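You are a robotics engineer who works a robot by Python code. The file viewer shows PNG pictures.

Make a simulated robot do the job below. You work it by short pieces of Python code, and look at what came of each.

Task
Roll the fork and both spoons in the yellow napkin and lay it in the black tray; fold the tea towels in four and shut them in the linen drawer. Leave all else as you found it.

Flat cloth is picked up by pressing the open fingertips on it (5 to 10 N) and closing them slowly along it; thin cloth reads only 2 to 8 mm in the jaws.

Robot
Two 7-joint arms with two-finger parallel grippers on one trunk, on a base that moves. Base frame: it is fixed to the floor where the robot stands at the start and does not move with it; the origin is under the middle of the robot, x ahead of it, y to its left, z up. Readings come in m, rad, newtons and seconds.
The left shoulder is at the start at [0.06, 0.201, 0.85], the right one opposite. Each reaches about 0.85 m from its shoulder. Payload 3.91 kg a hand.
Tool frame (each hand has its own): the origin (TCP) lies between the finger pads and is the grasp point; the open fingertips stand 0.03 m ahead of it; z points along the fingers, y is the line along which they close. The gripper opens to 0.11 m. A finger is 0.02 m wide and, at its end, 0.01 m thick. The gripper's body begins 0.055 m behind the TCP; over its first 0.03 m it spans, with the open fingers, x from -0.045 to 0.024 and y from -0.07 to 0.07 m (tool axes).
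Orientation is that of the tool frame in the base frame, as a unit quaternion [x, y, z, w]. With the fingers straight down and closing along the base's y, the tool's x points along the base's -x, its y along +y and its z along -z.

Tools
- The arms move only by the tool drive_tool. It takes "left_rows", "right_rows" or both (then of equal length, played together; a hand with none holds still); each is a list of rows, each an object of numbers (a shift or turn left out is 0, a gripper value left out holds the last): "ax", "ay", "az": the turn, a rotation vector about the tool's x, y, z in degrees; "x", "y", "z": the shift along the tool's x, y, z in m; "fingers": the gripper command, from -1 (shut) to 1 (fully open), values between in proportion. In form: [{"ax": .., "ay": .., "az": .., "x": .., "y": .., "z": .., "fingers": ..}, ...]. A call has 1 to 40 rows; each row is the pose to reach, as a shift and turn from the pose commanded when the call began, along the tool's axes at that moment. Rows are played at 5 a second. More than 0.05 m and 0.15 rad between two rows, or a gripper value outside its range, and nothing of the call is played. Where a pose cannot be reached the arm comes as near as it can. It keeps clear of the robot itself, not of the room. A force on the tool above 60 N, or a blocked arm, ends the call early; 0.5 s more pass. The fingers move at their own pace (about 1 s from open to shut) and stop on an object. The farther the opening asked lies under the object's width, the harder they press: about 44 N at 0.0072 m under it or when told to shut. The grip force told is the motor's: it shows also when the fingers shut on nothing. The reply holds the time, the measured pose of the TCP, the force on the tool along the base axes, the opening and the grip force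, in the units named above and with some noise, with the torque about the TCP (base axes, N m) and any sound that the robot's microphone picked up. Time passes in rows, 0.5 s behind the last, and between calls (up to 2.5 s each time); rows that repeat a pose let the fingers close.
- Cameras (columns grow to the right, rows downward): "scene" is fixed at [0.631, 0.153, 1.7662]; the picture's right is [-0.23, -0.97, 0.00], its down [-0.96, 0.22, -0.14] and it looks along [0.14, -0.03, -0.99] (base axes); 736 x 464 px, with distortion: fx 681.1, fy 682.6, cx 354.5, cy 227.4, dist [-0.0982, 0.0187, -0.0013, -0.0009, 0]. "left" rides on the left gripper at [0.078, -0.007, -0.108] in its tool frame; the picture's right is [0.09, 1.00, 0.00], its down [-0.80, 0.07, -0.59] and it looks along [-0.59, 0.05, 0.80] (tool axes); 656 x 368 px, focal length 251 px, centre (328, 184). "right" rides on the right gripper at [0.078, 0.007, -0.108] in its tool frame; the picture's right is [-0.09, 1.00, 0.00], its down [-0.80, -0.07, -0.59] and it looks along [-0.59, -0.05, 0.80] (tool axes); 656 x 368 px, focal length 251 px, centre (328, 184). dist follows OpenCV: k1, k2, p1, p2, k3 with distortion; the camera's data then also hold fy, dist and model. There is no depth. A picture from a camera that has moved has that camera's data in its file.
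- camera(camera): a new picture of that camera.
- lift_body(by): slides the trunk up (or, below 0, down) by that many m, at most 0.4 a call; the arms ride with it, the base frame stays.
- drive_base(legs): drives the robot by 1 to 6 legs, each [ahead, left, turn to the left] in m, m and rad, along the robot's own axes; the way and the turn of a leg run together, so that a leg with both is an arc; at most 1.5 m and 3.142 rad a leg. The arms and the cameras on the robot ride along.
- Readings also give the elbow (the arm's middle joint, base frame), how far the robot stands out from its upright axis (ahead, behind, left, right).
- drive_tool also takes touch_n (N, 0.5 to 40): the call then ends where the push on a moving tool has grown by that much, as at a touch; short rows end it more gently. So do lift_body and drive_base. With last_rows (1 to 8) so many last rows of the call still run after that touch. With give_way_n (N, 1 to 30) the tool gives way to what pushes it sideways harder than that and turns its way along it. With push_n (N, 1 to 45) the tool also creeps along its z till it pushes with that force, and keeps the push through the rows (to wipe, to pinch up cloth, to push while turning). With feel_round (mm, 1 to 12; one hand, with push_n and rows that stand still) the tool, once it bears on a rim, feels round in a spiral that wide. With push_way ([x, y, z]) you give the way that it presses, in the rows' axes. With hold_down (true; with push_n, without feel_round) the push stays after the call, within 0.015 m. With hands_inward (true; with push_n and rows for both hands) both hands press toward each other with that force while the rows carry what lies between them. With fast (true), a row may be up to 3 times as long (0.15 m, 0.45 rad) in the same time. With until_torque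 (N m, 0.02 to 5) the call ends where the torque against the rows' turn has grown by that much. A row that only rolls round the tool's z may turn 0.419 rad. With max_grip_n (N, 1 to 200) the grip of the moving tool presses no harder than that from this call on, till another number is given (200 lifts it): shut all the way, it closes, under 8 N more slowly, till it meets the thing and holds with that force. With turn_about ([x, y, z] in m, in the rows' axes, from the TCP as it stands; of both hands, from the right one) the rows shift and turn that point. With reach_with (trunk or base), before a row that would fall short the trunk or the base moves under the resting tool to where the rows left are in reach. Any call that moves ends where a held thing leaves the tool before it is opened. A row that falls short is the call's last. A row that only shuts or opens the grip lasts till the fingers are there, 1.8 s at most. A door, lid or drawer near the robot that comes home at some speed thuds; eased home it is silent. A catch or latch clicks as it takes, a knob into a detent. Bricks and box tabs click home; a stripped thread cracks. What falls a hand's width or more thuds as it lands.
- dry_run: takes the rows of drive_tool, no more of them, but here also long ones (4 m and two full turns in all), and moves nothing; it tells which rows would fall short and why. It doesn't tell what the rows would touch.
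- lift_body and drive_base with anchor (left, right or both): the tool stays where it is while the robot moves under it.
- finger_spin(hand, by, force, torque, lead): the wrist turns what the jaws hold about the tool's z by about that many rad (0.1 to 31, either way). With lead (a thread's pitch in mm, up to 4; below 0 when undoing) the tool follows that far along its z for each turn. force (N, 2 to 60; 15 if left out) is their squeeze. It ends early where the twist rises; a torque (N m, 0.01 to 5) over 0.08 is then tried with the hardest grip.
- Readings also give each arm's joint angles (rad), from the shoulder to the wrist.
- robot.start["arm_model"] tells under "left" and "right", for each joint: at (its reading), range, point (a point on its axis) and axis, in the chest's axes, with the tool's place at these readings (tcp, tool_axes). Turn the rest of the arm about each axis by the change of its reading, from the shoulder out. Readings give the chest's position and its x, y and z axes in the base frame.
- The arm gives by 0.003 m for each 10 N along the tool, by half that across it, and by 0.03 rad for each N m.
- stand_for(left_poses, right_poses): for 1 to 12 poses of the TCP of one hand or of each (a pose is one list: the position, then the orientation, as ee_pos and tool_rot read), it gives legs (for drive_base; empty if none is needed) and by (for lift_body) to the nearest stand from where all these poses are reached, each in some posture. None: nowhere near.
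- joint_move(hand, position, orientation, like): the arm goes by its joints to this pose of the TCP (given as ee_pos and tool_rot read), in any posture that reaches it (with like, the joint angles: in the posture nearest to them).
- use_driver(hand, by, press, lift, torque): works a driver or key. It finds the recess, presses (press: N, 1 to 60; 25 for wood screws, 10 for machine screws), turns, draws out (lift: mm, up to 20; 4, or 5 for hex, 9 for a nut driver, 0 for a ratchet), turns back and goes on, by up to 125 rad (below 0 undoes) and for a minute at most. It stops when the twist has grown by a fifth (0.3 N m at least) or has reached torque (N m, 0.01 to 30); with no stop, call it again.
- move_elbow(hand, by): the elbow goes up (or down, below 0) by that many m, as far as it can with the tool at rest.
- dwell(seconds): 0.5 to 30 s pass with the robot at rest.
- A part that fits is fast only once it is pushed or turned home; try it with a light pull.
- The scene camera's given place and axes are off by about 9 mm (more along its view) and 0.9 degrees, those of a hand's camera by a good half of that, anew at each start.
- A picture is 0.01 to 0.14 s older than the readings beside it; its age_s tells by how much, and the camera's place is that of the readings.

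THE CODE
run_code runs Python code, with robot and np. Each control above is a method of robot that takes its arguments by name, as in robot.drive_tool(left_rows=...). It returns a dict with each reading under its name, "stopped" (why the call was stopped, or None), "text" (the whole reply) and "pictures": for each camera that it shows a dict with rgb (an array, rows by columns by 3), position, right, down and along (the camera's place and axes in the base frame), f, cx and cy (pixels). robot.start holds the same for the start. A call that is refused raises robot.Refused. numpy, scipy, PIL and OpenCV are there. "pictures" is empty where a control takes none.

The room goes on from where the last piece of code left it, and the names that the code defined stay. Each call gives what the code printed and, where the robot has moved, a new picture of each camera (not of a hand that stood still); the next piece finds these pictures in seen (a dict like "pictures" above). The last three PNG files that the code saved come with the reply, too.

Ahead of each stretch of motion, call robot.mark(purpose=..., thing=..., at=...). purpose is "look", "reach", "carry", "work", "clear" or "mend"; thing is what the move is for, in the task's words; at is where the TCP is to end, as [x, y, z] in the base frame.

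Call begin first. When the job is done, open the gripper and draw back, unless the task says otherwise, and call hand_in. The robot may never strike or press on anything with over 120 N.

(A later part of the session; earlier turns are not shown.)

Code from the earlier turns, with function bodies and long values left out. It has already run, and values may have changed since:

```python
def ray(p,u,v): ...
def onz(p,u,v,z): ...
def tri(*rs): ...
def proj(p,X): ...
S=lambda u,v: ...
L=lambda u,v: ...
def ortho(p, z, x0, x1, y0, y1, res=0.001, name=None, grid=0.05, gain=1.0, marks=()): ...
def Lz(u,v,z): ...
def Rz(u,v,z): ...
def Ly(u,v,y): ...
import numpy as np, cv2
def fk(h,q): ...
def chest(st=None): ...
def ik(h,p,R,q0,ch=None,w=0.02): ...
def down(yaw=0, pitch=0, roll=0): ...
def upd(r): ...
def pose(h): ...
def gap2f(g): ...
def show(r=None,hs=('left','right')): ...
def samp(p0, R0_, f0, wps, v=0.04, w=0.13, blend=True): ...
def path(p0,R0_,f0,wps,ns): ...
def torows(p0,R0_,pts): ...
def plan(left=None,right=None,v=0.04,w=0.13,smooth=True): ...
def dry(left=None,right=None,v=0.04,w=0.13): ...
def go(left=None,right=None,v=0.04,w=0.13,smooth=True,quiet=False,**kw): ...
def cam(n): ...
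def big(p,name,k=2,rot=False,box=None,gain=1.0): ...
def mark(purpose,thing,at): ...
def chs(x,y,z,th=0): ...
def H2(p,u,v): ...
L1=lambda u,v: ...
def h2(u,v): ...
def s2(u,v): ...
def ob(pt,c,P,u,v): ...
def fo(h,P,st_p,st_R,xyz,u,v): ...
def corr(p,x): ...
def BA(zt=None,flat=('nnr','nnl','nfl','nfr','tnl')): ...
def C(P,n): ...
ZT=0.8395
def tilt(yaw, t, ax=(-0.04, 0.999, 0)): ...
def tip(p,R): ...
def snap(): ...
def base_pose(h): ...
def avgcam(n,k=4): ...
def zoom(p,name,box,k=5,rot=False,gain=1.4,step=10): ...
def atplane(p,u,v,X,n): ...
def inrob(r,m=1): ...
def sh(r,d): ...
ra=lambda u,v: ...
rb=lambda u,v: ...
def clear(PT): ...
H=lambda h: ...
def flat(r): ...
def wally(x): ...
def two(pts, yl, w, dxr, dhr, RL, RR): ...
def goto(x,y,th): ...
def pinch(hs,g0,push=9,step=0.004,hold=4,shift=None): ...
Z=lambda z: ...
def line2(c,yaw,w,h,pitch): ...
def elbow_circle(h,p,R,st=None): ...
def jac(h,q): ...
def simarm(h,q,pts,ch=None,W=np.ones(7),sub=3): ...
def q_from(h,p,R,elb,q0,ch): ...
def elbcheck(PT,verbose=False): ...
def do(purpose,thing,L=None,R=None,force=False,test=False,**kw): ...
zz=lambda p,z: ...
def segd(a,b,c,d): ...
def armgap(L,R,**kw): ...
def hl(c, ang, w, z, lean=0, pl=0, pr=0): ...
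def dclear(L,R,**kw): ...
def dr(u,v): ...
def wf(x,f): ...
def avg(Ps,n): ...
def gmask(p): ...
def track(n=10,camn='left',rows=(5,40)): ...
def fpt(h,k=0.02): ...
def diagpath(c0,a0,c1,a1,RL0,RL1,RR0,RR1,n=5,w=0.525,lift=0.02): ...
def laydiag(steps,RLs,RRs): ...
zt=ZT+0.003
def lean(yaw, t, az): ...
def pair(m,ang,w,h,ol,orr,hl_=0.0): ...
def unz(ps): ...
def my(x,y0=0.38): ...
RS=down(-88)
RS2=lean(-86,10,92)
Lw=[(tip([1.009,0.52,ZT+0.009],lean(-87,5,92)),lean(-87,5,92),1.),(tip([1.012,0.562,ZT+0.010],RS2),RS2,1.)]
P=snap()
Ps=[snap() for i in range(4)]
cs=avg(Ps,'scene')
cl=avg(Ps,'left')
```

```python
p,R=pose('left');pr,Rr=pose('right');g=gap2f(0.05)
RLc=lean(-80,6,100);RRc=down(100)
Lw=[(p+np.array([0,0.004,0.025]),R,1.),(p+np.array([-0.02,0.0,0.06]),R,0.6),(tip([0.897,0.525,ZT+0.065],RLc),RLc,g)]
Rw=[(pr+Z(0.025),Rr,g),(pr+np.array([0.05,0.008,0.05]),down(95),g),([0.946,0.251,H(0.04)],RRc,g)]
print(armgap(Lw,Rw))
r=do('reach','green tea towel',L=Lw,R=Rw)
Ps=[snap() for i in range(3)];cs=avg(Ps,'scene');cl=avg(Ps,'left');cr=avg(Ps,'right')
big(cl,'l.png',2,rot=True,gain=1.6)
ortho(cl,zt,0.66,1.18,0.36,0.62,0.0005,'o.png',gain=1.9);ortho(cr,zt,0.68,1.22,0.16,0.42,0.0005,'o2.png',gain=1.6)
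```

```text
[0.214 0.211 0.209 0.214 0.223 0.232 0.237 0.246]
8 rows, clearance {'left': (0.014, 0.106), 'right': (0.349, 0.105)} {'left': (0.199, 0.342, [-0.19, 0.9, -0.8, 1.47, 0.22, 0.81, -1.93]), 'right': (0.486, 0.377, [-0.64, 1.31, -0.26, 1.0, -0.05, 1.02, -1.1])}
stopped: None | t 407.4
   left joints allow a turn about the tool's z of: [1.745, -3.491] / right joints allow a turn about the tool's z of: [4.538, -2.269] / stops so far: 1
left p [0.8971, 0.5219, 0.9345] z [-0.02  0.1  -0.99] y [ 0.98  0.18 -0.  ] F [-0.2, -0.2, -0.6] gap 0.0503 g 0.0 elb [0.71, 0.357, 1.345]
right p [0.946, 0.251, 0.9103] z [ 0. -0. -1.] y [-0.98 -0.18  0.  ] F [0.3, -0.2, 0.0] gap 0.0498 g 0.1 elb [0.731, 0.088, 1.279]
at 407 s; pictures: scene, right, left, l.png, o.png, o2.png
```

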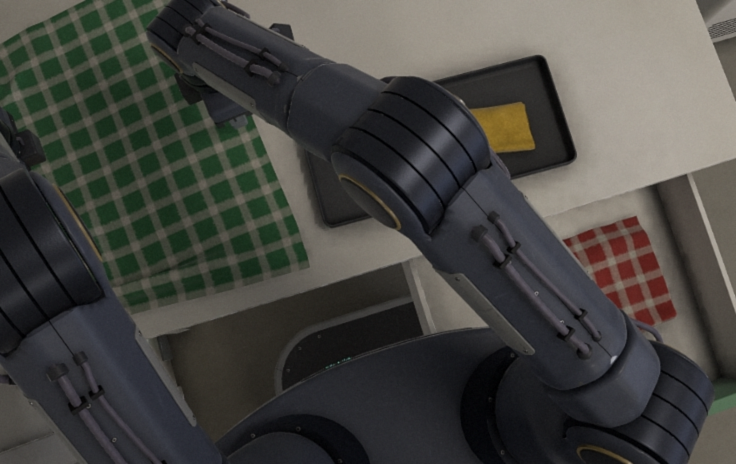

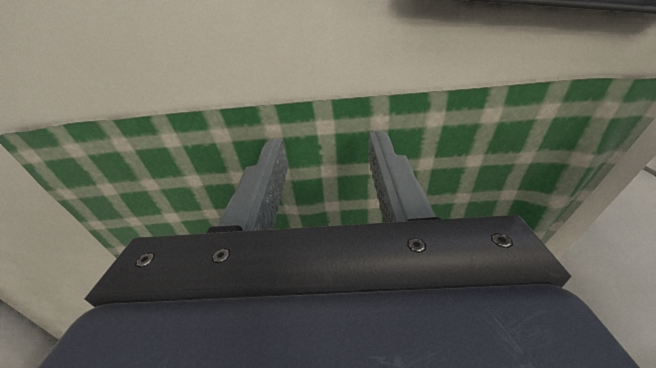

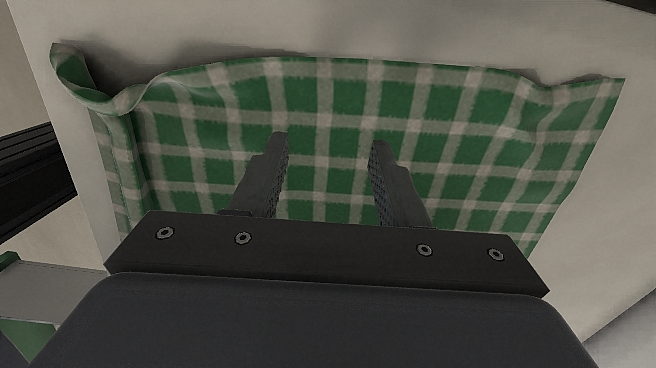

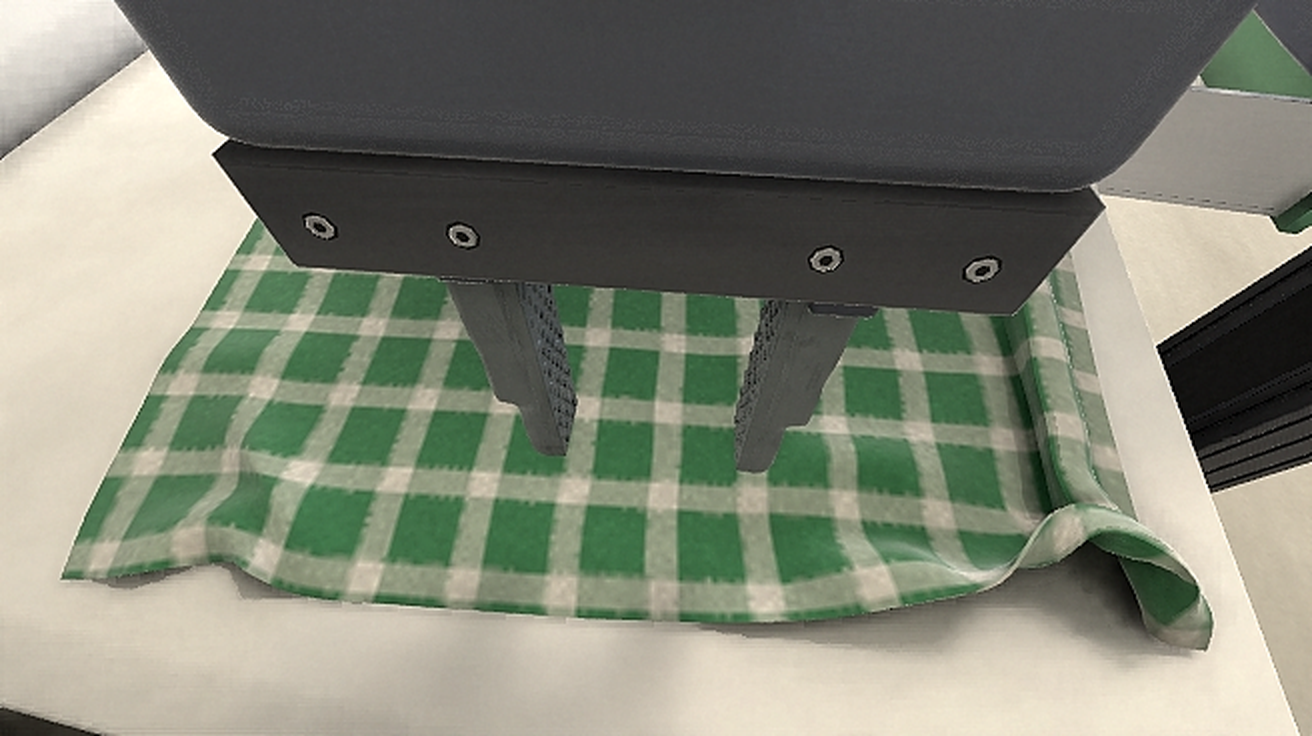

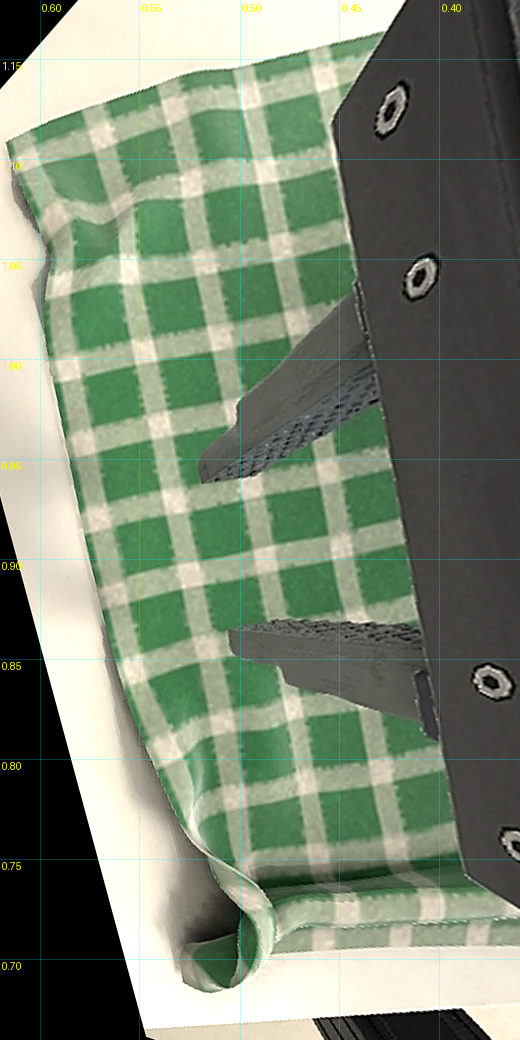

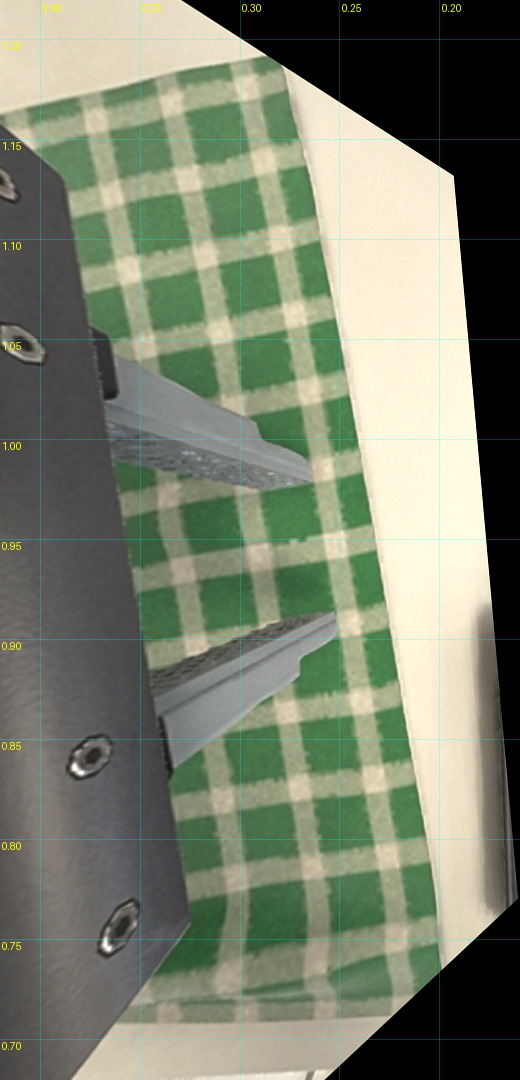

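```python
RLc=down(-78.5,-10);RRc=down(100)
print(RLc[:,2])
Lw=[(tip([0.889,0.554,ZT+0.03],RLc),RLc,g),(tip([0.889,0.556,ZT+0.0065],RLc),RLc,g)]
Rw=[([0.951,0.251,H(0.02)],RRc,g),([0.951,0.251,H(0.004)],RRc,g)]
r=do('reach','green tea towel',L=Lw,R=Rw,v=0.025)
if r:
    mark('work','green tea towel',pose('left')[0])
    pinch(['left','right'],0.05)
    P=snap();big(P['left'],'l.png',2,rot=True,gain=1.5);big(P['right'],'r.png',2,rot=True,gain=1.4)
```

```text
[-0.0346  0.1702 -0.9848]
3 rows, clearance {'left': (0.015, 0.08), 'right': (0.349, 0.087)} {'left': (0.214, 0.403, [-0.12, 1.03, -0.81, 1.45, 0.27, 0.68, -1.95]), 'right': (0.487, 0.352, [-0.61, 1.39, -0.26, 0.96, -0.06, 0.98, -1.1])}
stopped: None | t 408.7
   left joints allow a turn about the tool's z of: [1.745, -3.84] / right joints allow a turn about the tool's z of: [4.538, -2.269] / stops so far: 1
left p [0.8898, 0.5505, 0.8755] z [-0.03  0.16 -0.99] y [0.98 0.2  0.  ] F [-0.3, -0.2, -0.6] gap 0.0503 g 0.0 elb [0.736, 0.37, 1.306]
right p [0.9516, 0.2507, 0.8733] z [ 0. -0. -1.] y [-0.99 -0.17 -0.  ] F [0.3, 0.1, -0.1] gap 0.0498 g 0.1 elb [0.741, 0.093, 1.253]
stopped: None | t 417.4
   left joints allow a turn about the tool's z of: [1.745, -5.411] / right joints allow a turn about the tool's z of: [4.538, -2.269] / stops so far: 1
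left p [0.891, 0.5516, 0.8725] z [-0.03  0.16 -0.99] y [0.98 0.2  0.  ] F [0.3, -0.8, 8.6] gap 0.0027 g 18.1 elb [0.738, 0.373, 1.303]
right p [0.9524, 0.2513, 0.8715] z [ 0. -0. -1.] y [-0.99 -0.17 -0.  ] F [1.1, -0.1, 8.5] gap 0.0027 g 10.2 elb [0.742, 0.094, 1.251]
at 417 s; pictures: scene, right, left, l.png, r.png
```

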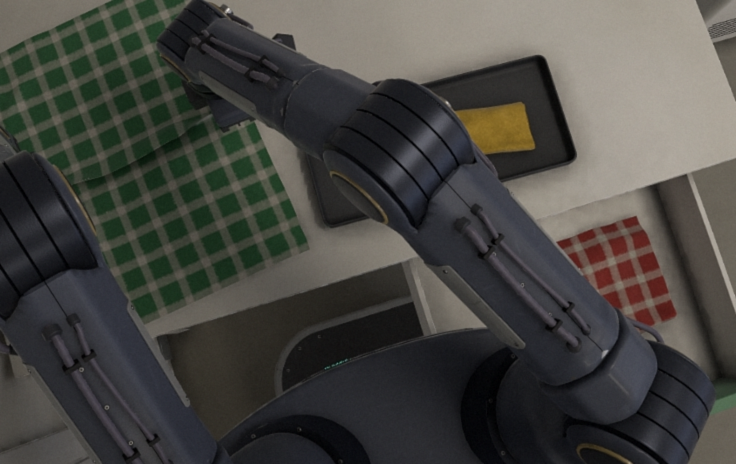

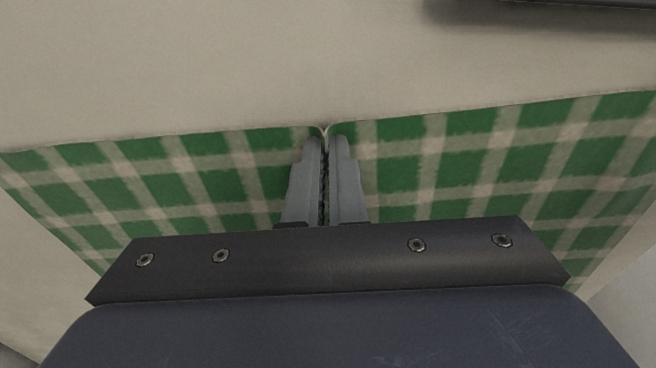

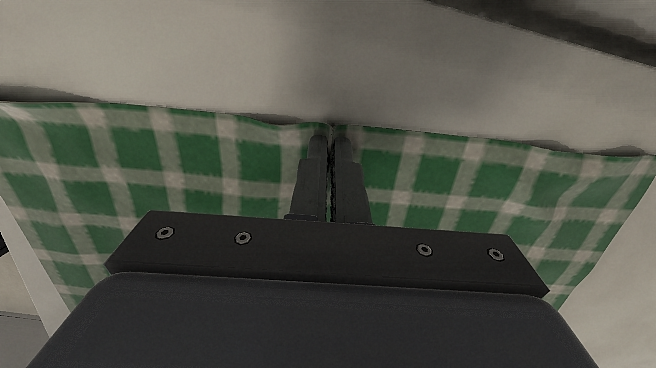

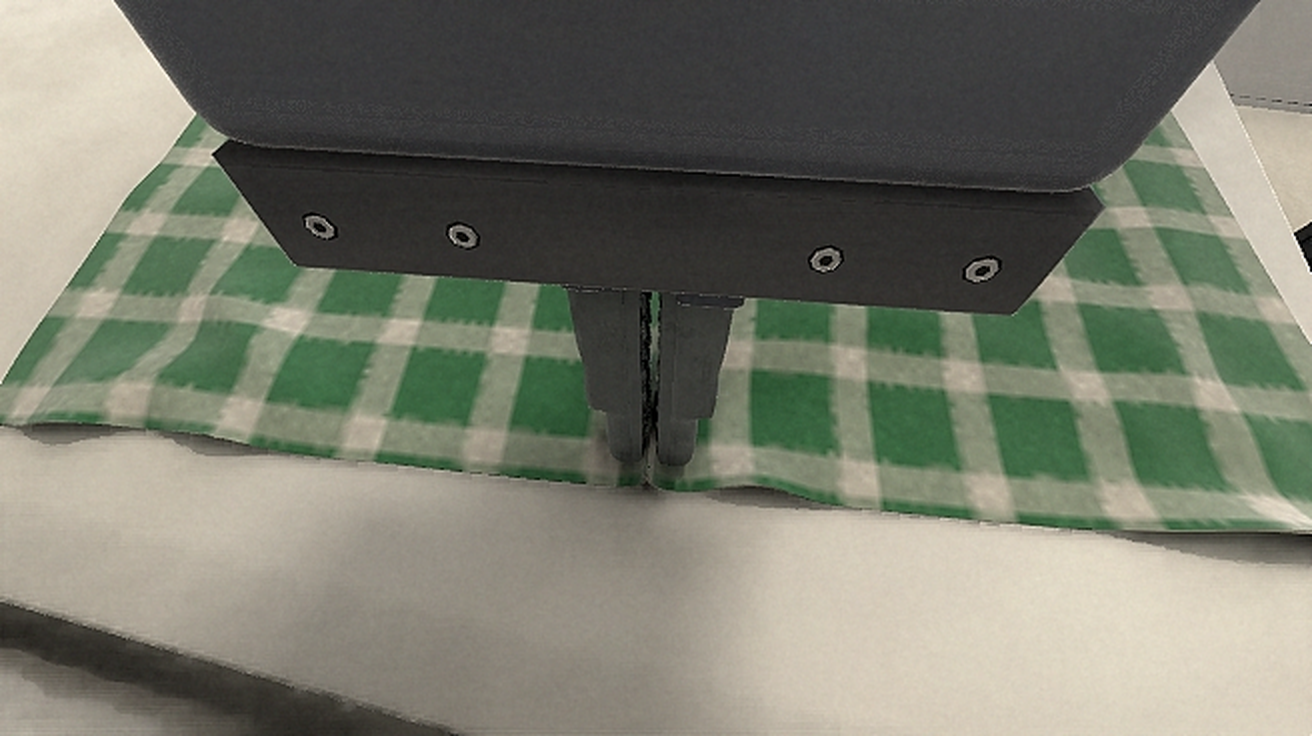

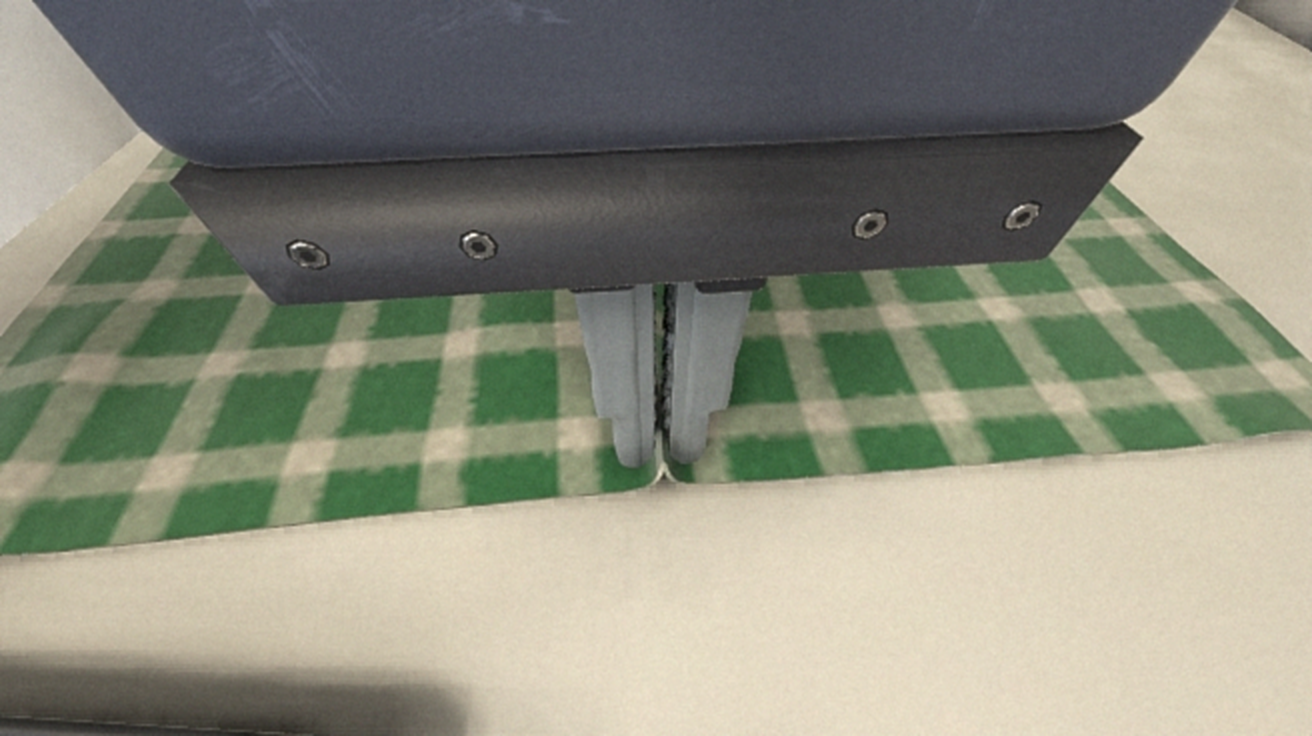

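```python
def hp(m,ang,w,h,tl=(0,0),tr=(0,0)):
    d=np.array([np.cos(np.radians(ang)),np.sin(np.radians(ang)),0]);m=np.r_[m,ZT+h]
    RL=lean(ang,*tl);RR=lean(ang+180,*tr)
    return (m-d*w/2-RL[:,2]*0.025,RL,-1),(m+d*w/2-RR[:,2]*0.025,RR,-1)
l0,r0=fpt('left',0.025),fpt('right',0.025);W1=np.linalg.norm(l0-r0);m0=(l0+r0)[:2]/2;a0_=np.degrees(np.arctan2(*(r0-l0)[1::-1]));print(W1,m0,a0_)
def fold1(m,ang):
    g_=np.array([np.sin(np.radians(ang)),-np.cos(np.radians(ang))]);m=np.array(m);s=m-0.118*g_
    w=W1-0.002
    return [hp(m0+[0,-0.005],a0_,w,0.07,(10,100)),hp(m0+[0,-0.02],a0_-8,w,0.20,(10,60),(10,60)),hp((m0+s)/2,(a0_+ang)/2,w,0.275,(14,0),(18,70)),hp(s,ang,w,0.255,(25,-20),(20,80)),
       hp(s+0.01*g_,ang,w,0.215,(25,-20),(20,80)),hp(s+0.11*g_,ang,w,0.115,(20,0),(22,90)),hp(s+0.215*g_,ang,w,0.022,(14,30),(28,100))]
for m,ang in [((0.915,0.375),-146),((0.91,0.355),-160),((0.90,0.335),-176)]:
    Lw,Rw=unz(fold1(m,ang));print(ang)
    import io,contextlib
    f=io.StringIO()
    with contextlib.redirect_stdout(f): do('work','green tea towel',L=Lw,R=Rw,test=True,v=0.035)
    print(f.getvalue().split('NOT RUN')[1]);print(armgap(Lw,Rw,v=0.035))
```

```text
0.3107344027366778 [0.9214 0.4035] -78.43715038110403
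-146
 26 rows: every row is in reach {'left': (0.017, 0.086), 'right': (0.237, 0.057)} {'left': (0.173, 0.395, [0.03, 1.01, -0.54, 1.26, 0.13, 0.59, -3.0]), 'right': (0.481, 0.368, [-0.78, 1.19, -0.02, 1.65, 0.55, 0.29, -0.27])}

[0.252 0.25  0.258 0.265 0.273 0.277 0.285 0.29  0.295 0.297 0.288 0.277
 0.267 0.258 0.255 0.252 0.255 0.252 0.248 0.245 0.241 0.239 0.239 0.241
 0.243 0.245]
-160
 28 rows: every row is in reach {'left': (0.017, 0.084), 'right': (0.216, 0.058)} {'left': (0.181, 0.383, [0.01, 1.06, -0.42, 1.16, -0.07, 0.65, -3.0]), 'right': (0.46, 0.368, [-0.85, 1.23, -0.06, 1.57, 0.6, 0.33, -0.01])}

[0.252 0.25  0.258 0.265 0.273 0.277 0.28  0.281 0.282 0.284 0.283 0.272
 0.259 0.246 0.235 0.224 0.22  0.217 0.219 0.216 0.211 0.208 0.205 0.203
 0.205 0.209 0.212 0.213]
-176
 30 rows: every row is in reach {'left': (0.017, 0.081), 'right': (0.197, 0.058)} {'left': (0.187, 0.372, [0.01, 1.1, -0.23, 1.09, -0.34, 0.71, -3.0]), 'right': (0.437, 0.368, [-0.91, 1.29, -0.12, 1.45, 0.64, 0.41, 0.3])}

[0.252 0.25  0.258 0.265 0.273 0.276 0.276 0.272 0.27  0.269 0.268 0.266
 0.253 0.237 0.222 0.208 0.195 0.184 0.178 0.175 0.177 0.175 0.173 0.172
 0.171 0.171 0.175 0.178 0.179 0.18 ]
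at 417 s; pictures: scene
```

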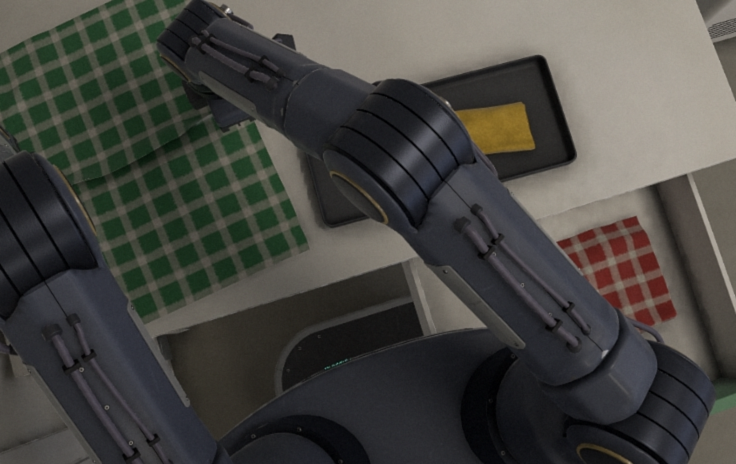

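```python
def hp(m,ang,w,h,tl=(0,0),tr=(0,0),dyl=0):
    d=np.array([np.cos(np.radians(ang)),np.sin(np.radians(ang)),0]);m=np.r_[m,ZT+h]
    RL=lean(ang+dyl,*tl);RR=lean(ang+180,*tr)
    return (m-d*w/2-RL[:,2]*0.025,RL,-1),(m+d*w/2-RR[:,2]*0.025,RR,-1)
def fold1(m,ang,dy=20):
    g_=np.array([np.sin(np.radians(ang)),-np.cos(np.radians(ang))]);m=np.array(m);s=m-0.118*g_
    w=W1-0.002
    return [hp(m0+[0,-0.005],a0_,w,0.07,(10,100)),hp(m0+[0,-0.02],a0_-8,w,0.20,(10,60),(10,60)),hp((m0+s)/2,(a0_+ang)/2,w,0.275,(14,0),(18,70),dy/3),hp(s,ang,w,0.255,(22,-20),(15,70),dy*0.6),
       hp(s+0.01*g_,ang,w,0.215,(22,-20),(15,70),dy*0.6),hp(s+0.11*g_,ang,w,0.115,(16,-20),(12,70),dy*0.8),hp(s+0.215*g_,ang,w,0.022,(12,-20),(8,60),dy)]
Lw,Rw=unz(fold1((0.915,0.365),-155,20))
do('work','green tea towel',L=Lw,R=Rw,test=True,v=0.035);print(armgap(Lw,Rw,v=0.035))
```

```text
left
[[ 0.73  0.37  1.32 -0.14  0.98 -0.81  1.46  0.23  0.73 -1.93]
 [ 0.7   0.36  1.36 -0.24  0.85 -0.86  1.47  0.18  0.82 -1.94]
 [ 0.67  0.36  1.39 -0.31  0.73 -0.89  1.44  0.13  0.92 -1.98]
 [ 0.65  0.36  1.4  -0.34  0.67 -0.86  1.36  0.12  1.01 -2.05]
 [ 0.65  0.36  1.4  -0.31  0.68 -0.78  1.22  0.14  1.09 -2.17]
 [ 0.67  0.36  1.39 -0.28  0.72 -0.69  1.06  0.18  1.16 -2.28]
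 [ 0.68  0.35  1.38 -0.29  0.78 -0.62  1.    0.19  1.14 -2.39]
 [ 0.69  0.34  1.36 -0.3   0.85 -0.55  0.92  0.2   1.11 -2.5 ]
 [ 0.71  0.33  1.35 -0.29  0.92 -0.48  0.84  0.21  1.09 -2.63]
 [ 0.72  0.34  1.34 -0.27  0.94 -0.47  0.92  0.22  0.99 -2.67]
 [ 0.72  0.35  1.33 -0.21  0.95 -0.47  0.99  0.23  0.94 -2.71]
 [ 0.73  0.37  1.32 -0.14  0.96 -0.47  1.04  0.24  0.9  -2.76]
 [ 0.73  0.39  1.31 -0.06  0.99 -0.46  1.08  0.25  0.86 -2.81]
 [ 0.74  0.41  1.29  0.03  1.02 -0.45  1.09  0.26  0.82 -2.87]
 [ 0.74  0.43  1.27  0.12  1.06 -0.44  1.07  0.27  0.8  -2.92]]
right
[[ 0.74  0.09  1.27 -0.62  1.34 -0.25  0.97 -0.07  1.03 -1.11]
 [ 0.72  0.07  1.32 -0.65  1.18 -0.25  1.07 -0.06  1.05 -1.1 ]
 [ 0.69  0.04  1.36 -0.68  0.99 -0.25  1.2  -0.04  1.03 -1.06]
 [ 0.67  0.01  1.4  -0.72  0.84 -0.27  1.31  0.    1.01 -0.95]
 [ 0.64 -0.02  1.42 -0.76  0.72 -0.31  1.42  0.06  0.99 -0.78]
 [ 0.61 -0.04  1.44 -0.81  0.59 -0.36  1.53  0.1   0.98 -0.6 ]
 [ 0.6  -0.04  1.44 -0.88  0.58 -0.42  1.59  0.12  0.95 -0.37]
 [ 0.58 -0.03  1.45 -0.95  0.57 -0.48  1.64  0.14  0.94 -0.14]
 [ 0.57 -0.03  1.45 -1.02  0.57 -0.54  1.69  0.17  0.92  0.08]
 [ 0.58 -0.01  1.44 -1.01  0.64 -0.51  1.74  0.2   0.81  0.07]
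 [ 0.59  0.03  1.43 -1.04  0.76 -0.47  1.74  0.24  0.72  0.11]
 [ 0.6   0.07  1.41 -1.07  0.89 -0.44  1.7   0.28  0.65  0.17]
 [ 0.6   0.11  1.38 -1.12  1.04 -0.41  1.63  0.31  0.62  0.24]
 [ 0.59  0.15  1.35 -1.17  1.18 -0.4   1.52  0.33  0.62  0.33]
 [ 0.58  0.19  1.31 -1.22  1.34 -0.4   1.38  0.34  0.66  0.41]]
NOT RUN 29 rows: every row is in reach {'left': (0.017, 0.082), 'right': (0.184, 0.091)} {'left': (0.152, 0.371, [0.12, 1.06, -0.44, 1.07, 0.27, 0.8, -2.92]), 'right': (0.383, 0.368, [-1.22, 1.34, -0.4, 1.38, 0.34, 0.66, 0.41])}
[0.252 0.25  0.258 0.265 0.273 0.277 0.281 0.283 0.285 0.286 0.286 0.271
 0.255 0.24  0.226 0.212 0.203 0.2   0.201 0.195 0.19  0.186 0.183 0.181
 0.18  0.179 0.178 0.178 0.179]
at 417 s; pictures: scene
```

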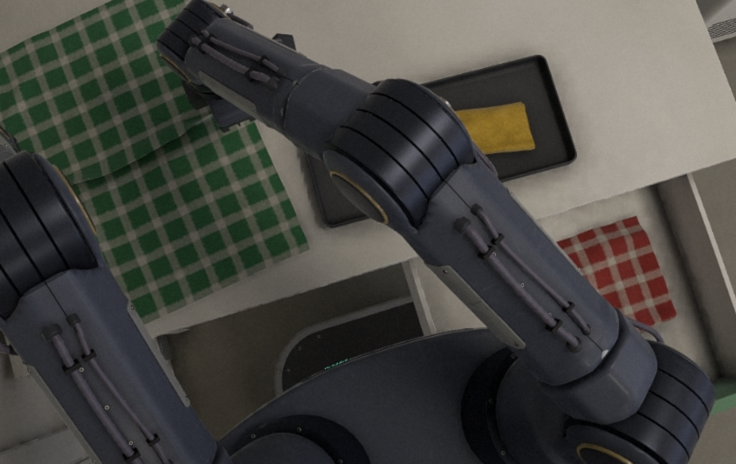

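```python
def fold1(m,ang,dy=20):
    g_=np.array([np.sin(np.radians(ang)),-np.cos(np.radians(ang))]);m=np.array(m);s=m-0.118*g_
    w=W1-0.002
    return [hp(m0+[0,-0.005],a0_,w,0.07,(10,100)),hp(m0+[0,-0.015],a0_-4,w,0.215,(10,60),(10,60)),hp((m0+s)/2,(a0_+ang)/2,w,0.285,(14,0),(18,70),dy/3),hp(s,ang,w,0.27,(22,-20),(15,70),dy*0.6),
       hp(s+0.008*g_,ang,w,0.218,(22,-20),(15,70),dy*0.6),hp(s+0.112*g_,ang,w,0.115,(16,-20),(12,70),dy*0.8),hp(s+0.22*g_,ang,w,0.022,(12,-20),(8,60),dy)]
F1=fold1((0.915,0.365),-155,20)
Lw,Rw=unz(F1[:4])
r=do('work','green tea towel',L=Lw,R=Rw,v=0.03)
upd(robot.dwell(seconds=2))
P=snap();big(P['scene'],'s.png',2,gain=1.3);big(P['left'],'l.png',2,rot=True,gain=1.5);big(P['right'],'r.png',2,rot=True,gain=1.4)
```

```text
19 rows, clearance {'left': (0.016, 0.096), 'right': (0.35, 0.103)} {'left': (0.213, 0.414, [-0.31, 0.94, -0.5, 0.76, 0.22, 1.15, -2.61]), 'right': (0.492, 0.361, [-1.03, 0.55, -0.54, 1.66, 0.15, 0.97, 0.1])}
stopped: None | t 422.4
   left joints allow a turn about the tool's z of: [0.524, -5.76] / right joints allow a turn about the tool's z of: [3.665, -4.014] / stops so far: 1
left p [1.0956, 0.3258, 1.1302] z [ 0.35 -0.13 -0.93] y [ 0.54 -0.78  0.31] F [-0.2, -0.6, -0.7] gap 0.0025 g 18.4 elb [0.71, 0.331, 1.347]
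right p [0.8228, 0.1859, 1.1319] z [ 0.08  0.25 -0.97] y [-0.43  0.88  0.19] F [-0.2, -0.1, -1.2] gap 0.0027 g 10.5 elb [0.571, -0.036, 1.451]
at 425 s; pictures: scene, right, left, s.png, l.png, r.png
```

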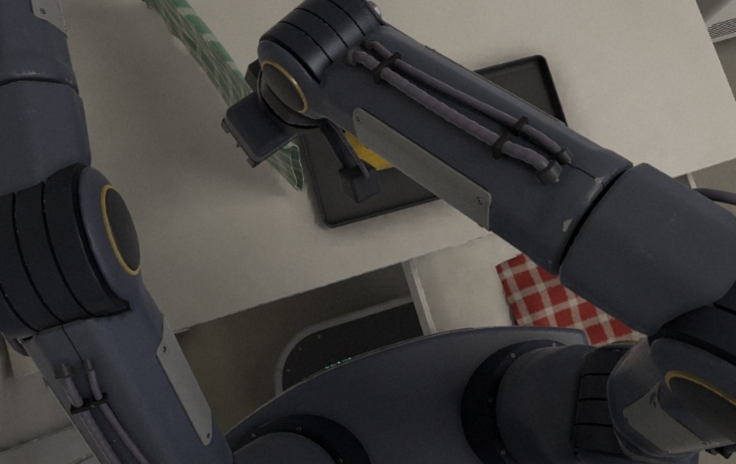

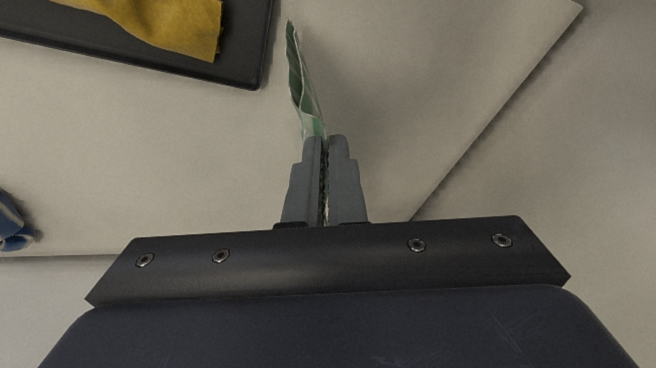

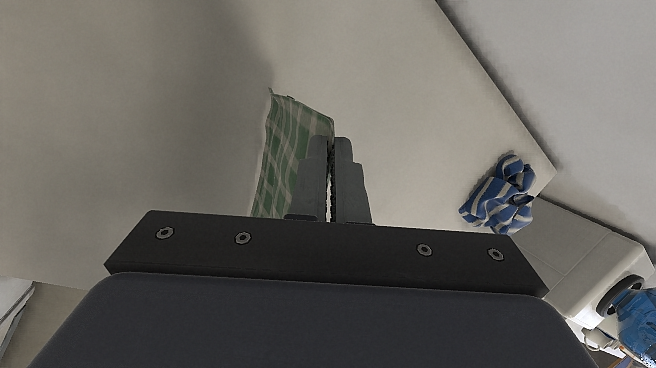

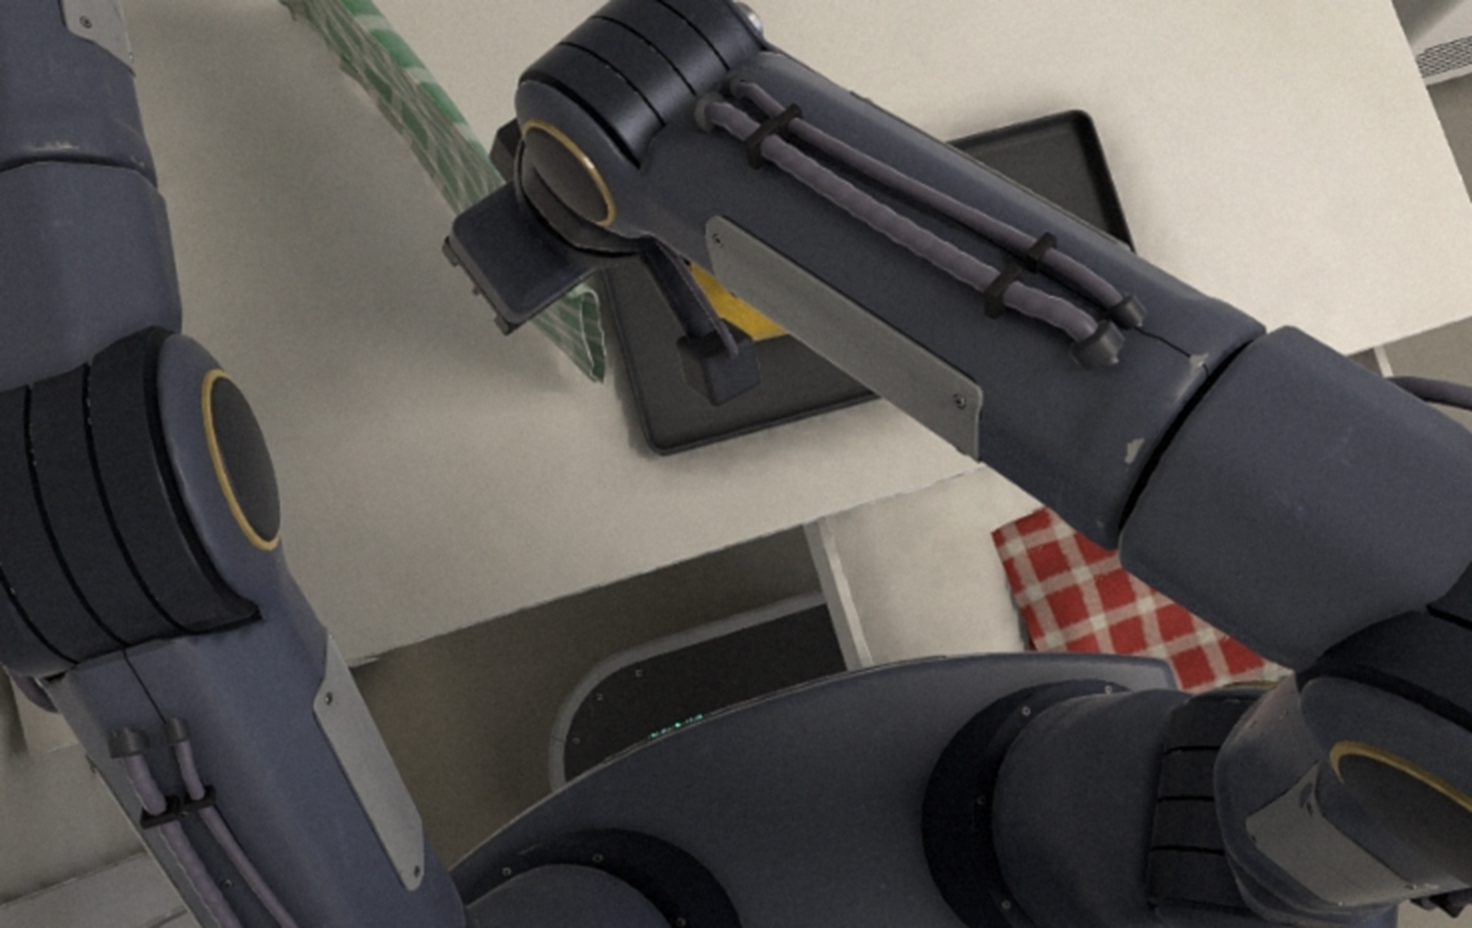

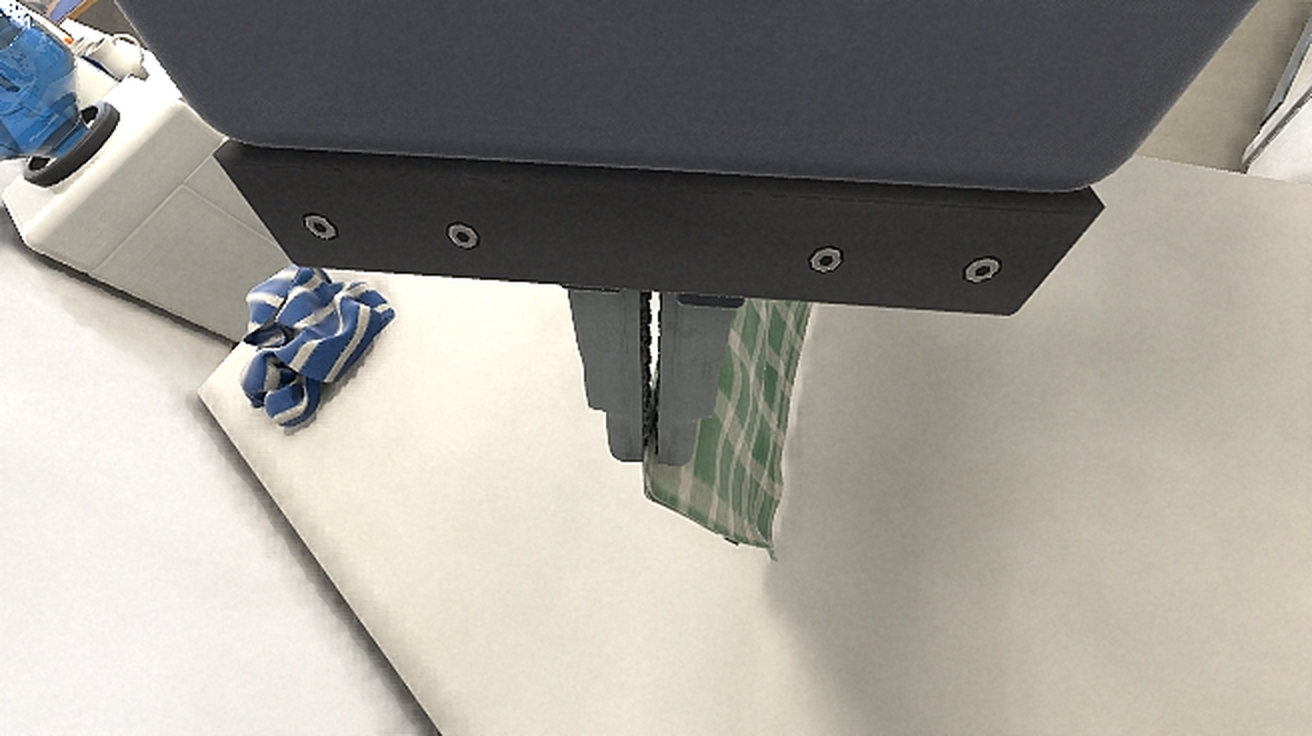

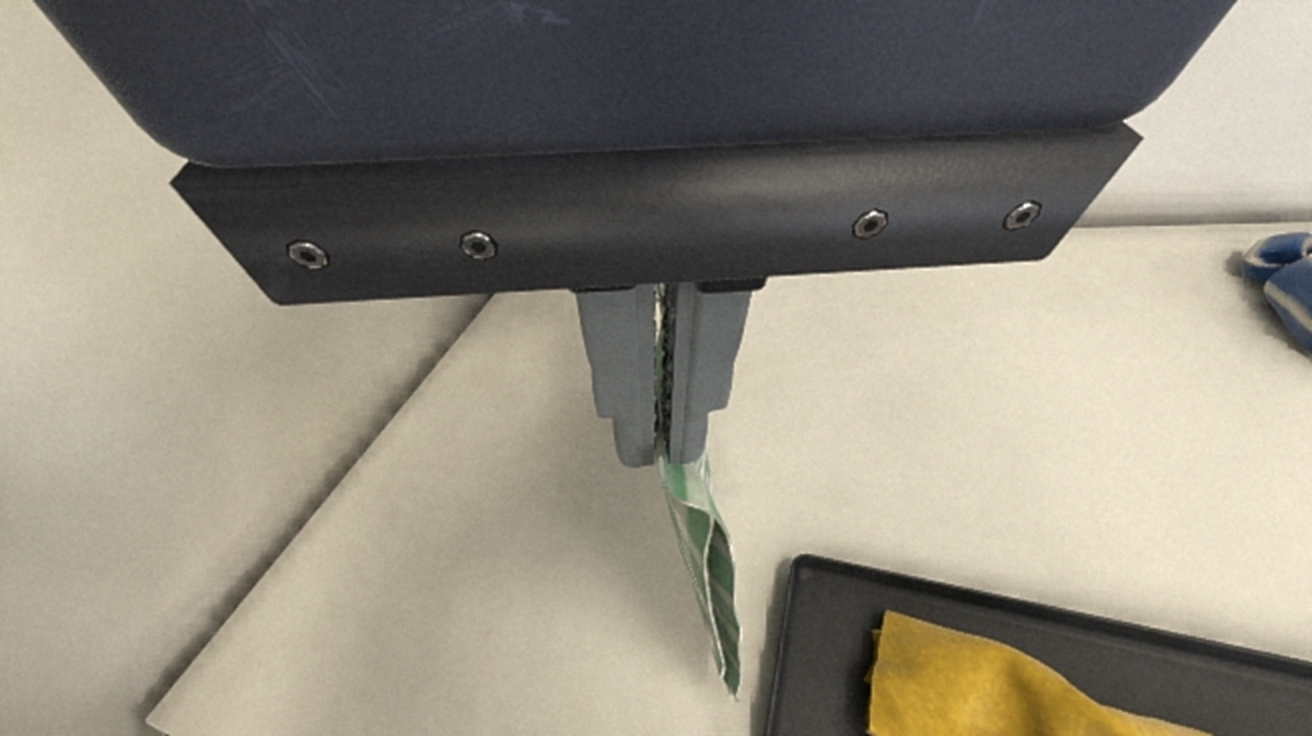

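```python
print(tri(ray(C(P,'scene'),300,190),ray(C(P,'right'),289,19)))
Lw,Rw=unz(F1[4:])
r=do('work','green tea towel',L=Lw,R=Rw,v=0.025)
P=snap();big(P['scene'],'s.png',2,gain=1.3);big(P['left'],'l.png',2,rot=True,gain=1.5);big(P['right'],'r.png',2,rot=True,gain=1.4)
```

```text
(array([0.8049, 0.1863, 0.893 ]), [9.230397491429545e-06, 9.230397491193656e-06])
15 rows, clearance {'left': (0.045, 0.082), 'right': (0.179, 0.091)} {'left': (0.148, 0.372, [0.13, 1.05, -0.43, 1.07, 0.26, 0.8, -2.92]), 'right': (0.384, 0.408, [-1.21, 1.34, -0.37, 1.36, 0.3, 0.66, 0.45])}
stopped: None | t 428.2
   left joints allow a turn about the tool's z of: [0.524, -1.745] / right joints allow a turn about the tool's z of: [2.269, -4.363] / stops so far: 1
left p [1.0053, 0.5249, 0.886] z [ 0.19 -0.07 -0.98] y [ 0.69 -0.7   0.19] F [-0.1, -0.3, -0.6] gap 0.0025 g 17.9 elb [0.731, 0.446, 1.275]
right p [0.7301, 0.3894, 0.8854] z [ 0.07  0.12 -0.99] y [-0.43  0.9   0.08] F [-0.2, -0.2, -0.5] gap 0.0027 g 10.0 elb [0.577, 0.187, 1.309]
at 428 s; pictures: scene, right, left, s.png, l.png, r.png
```

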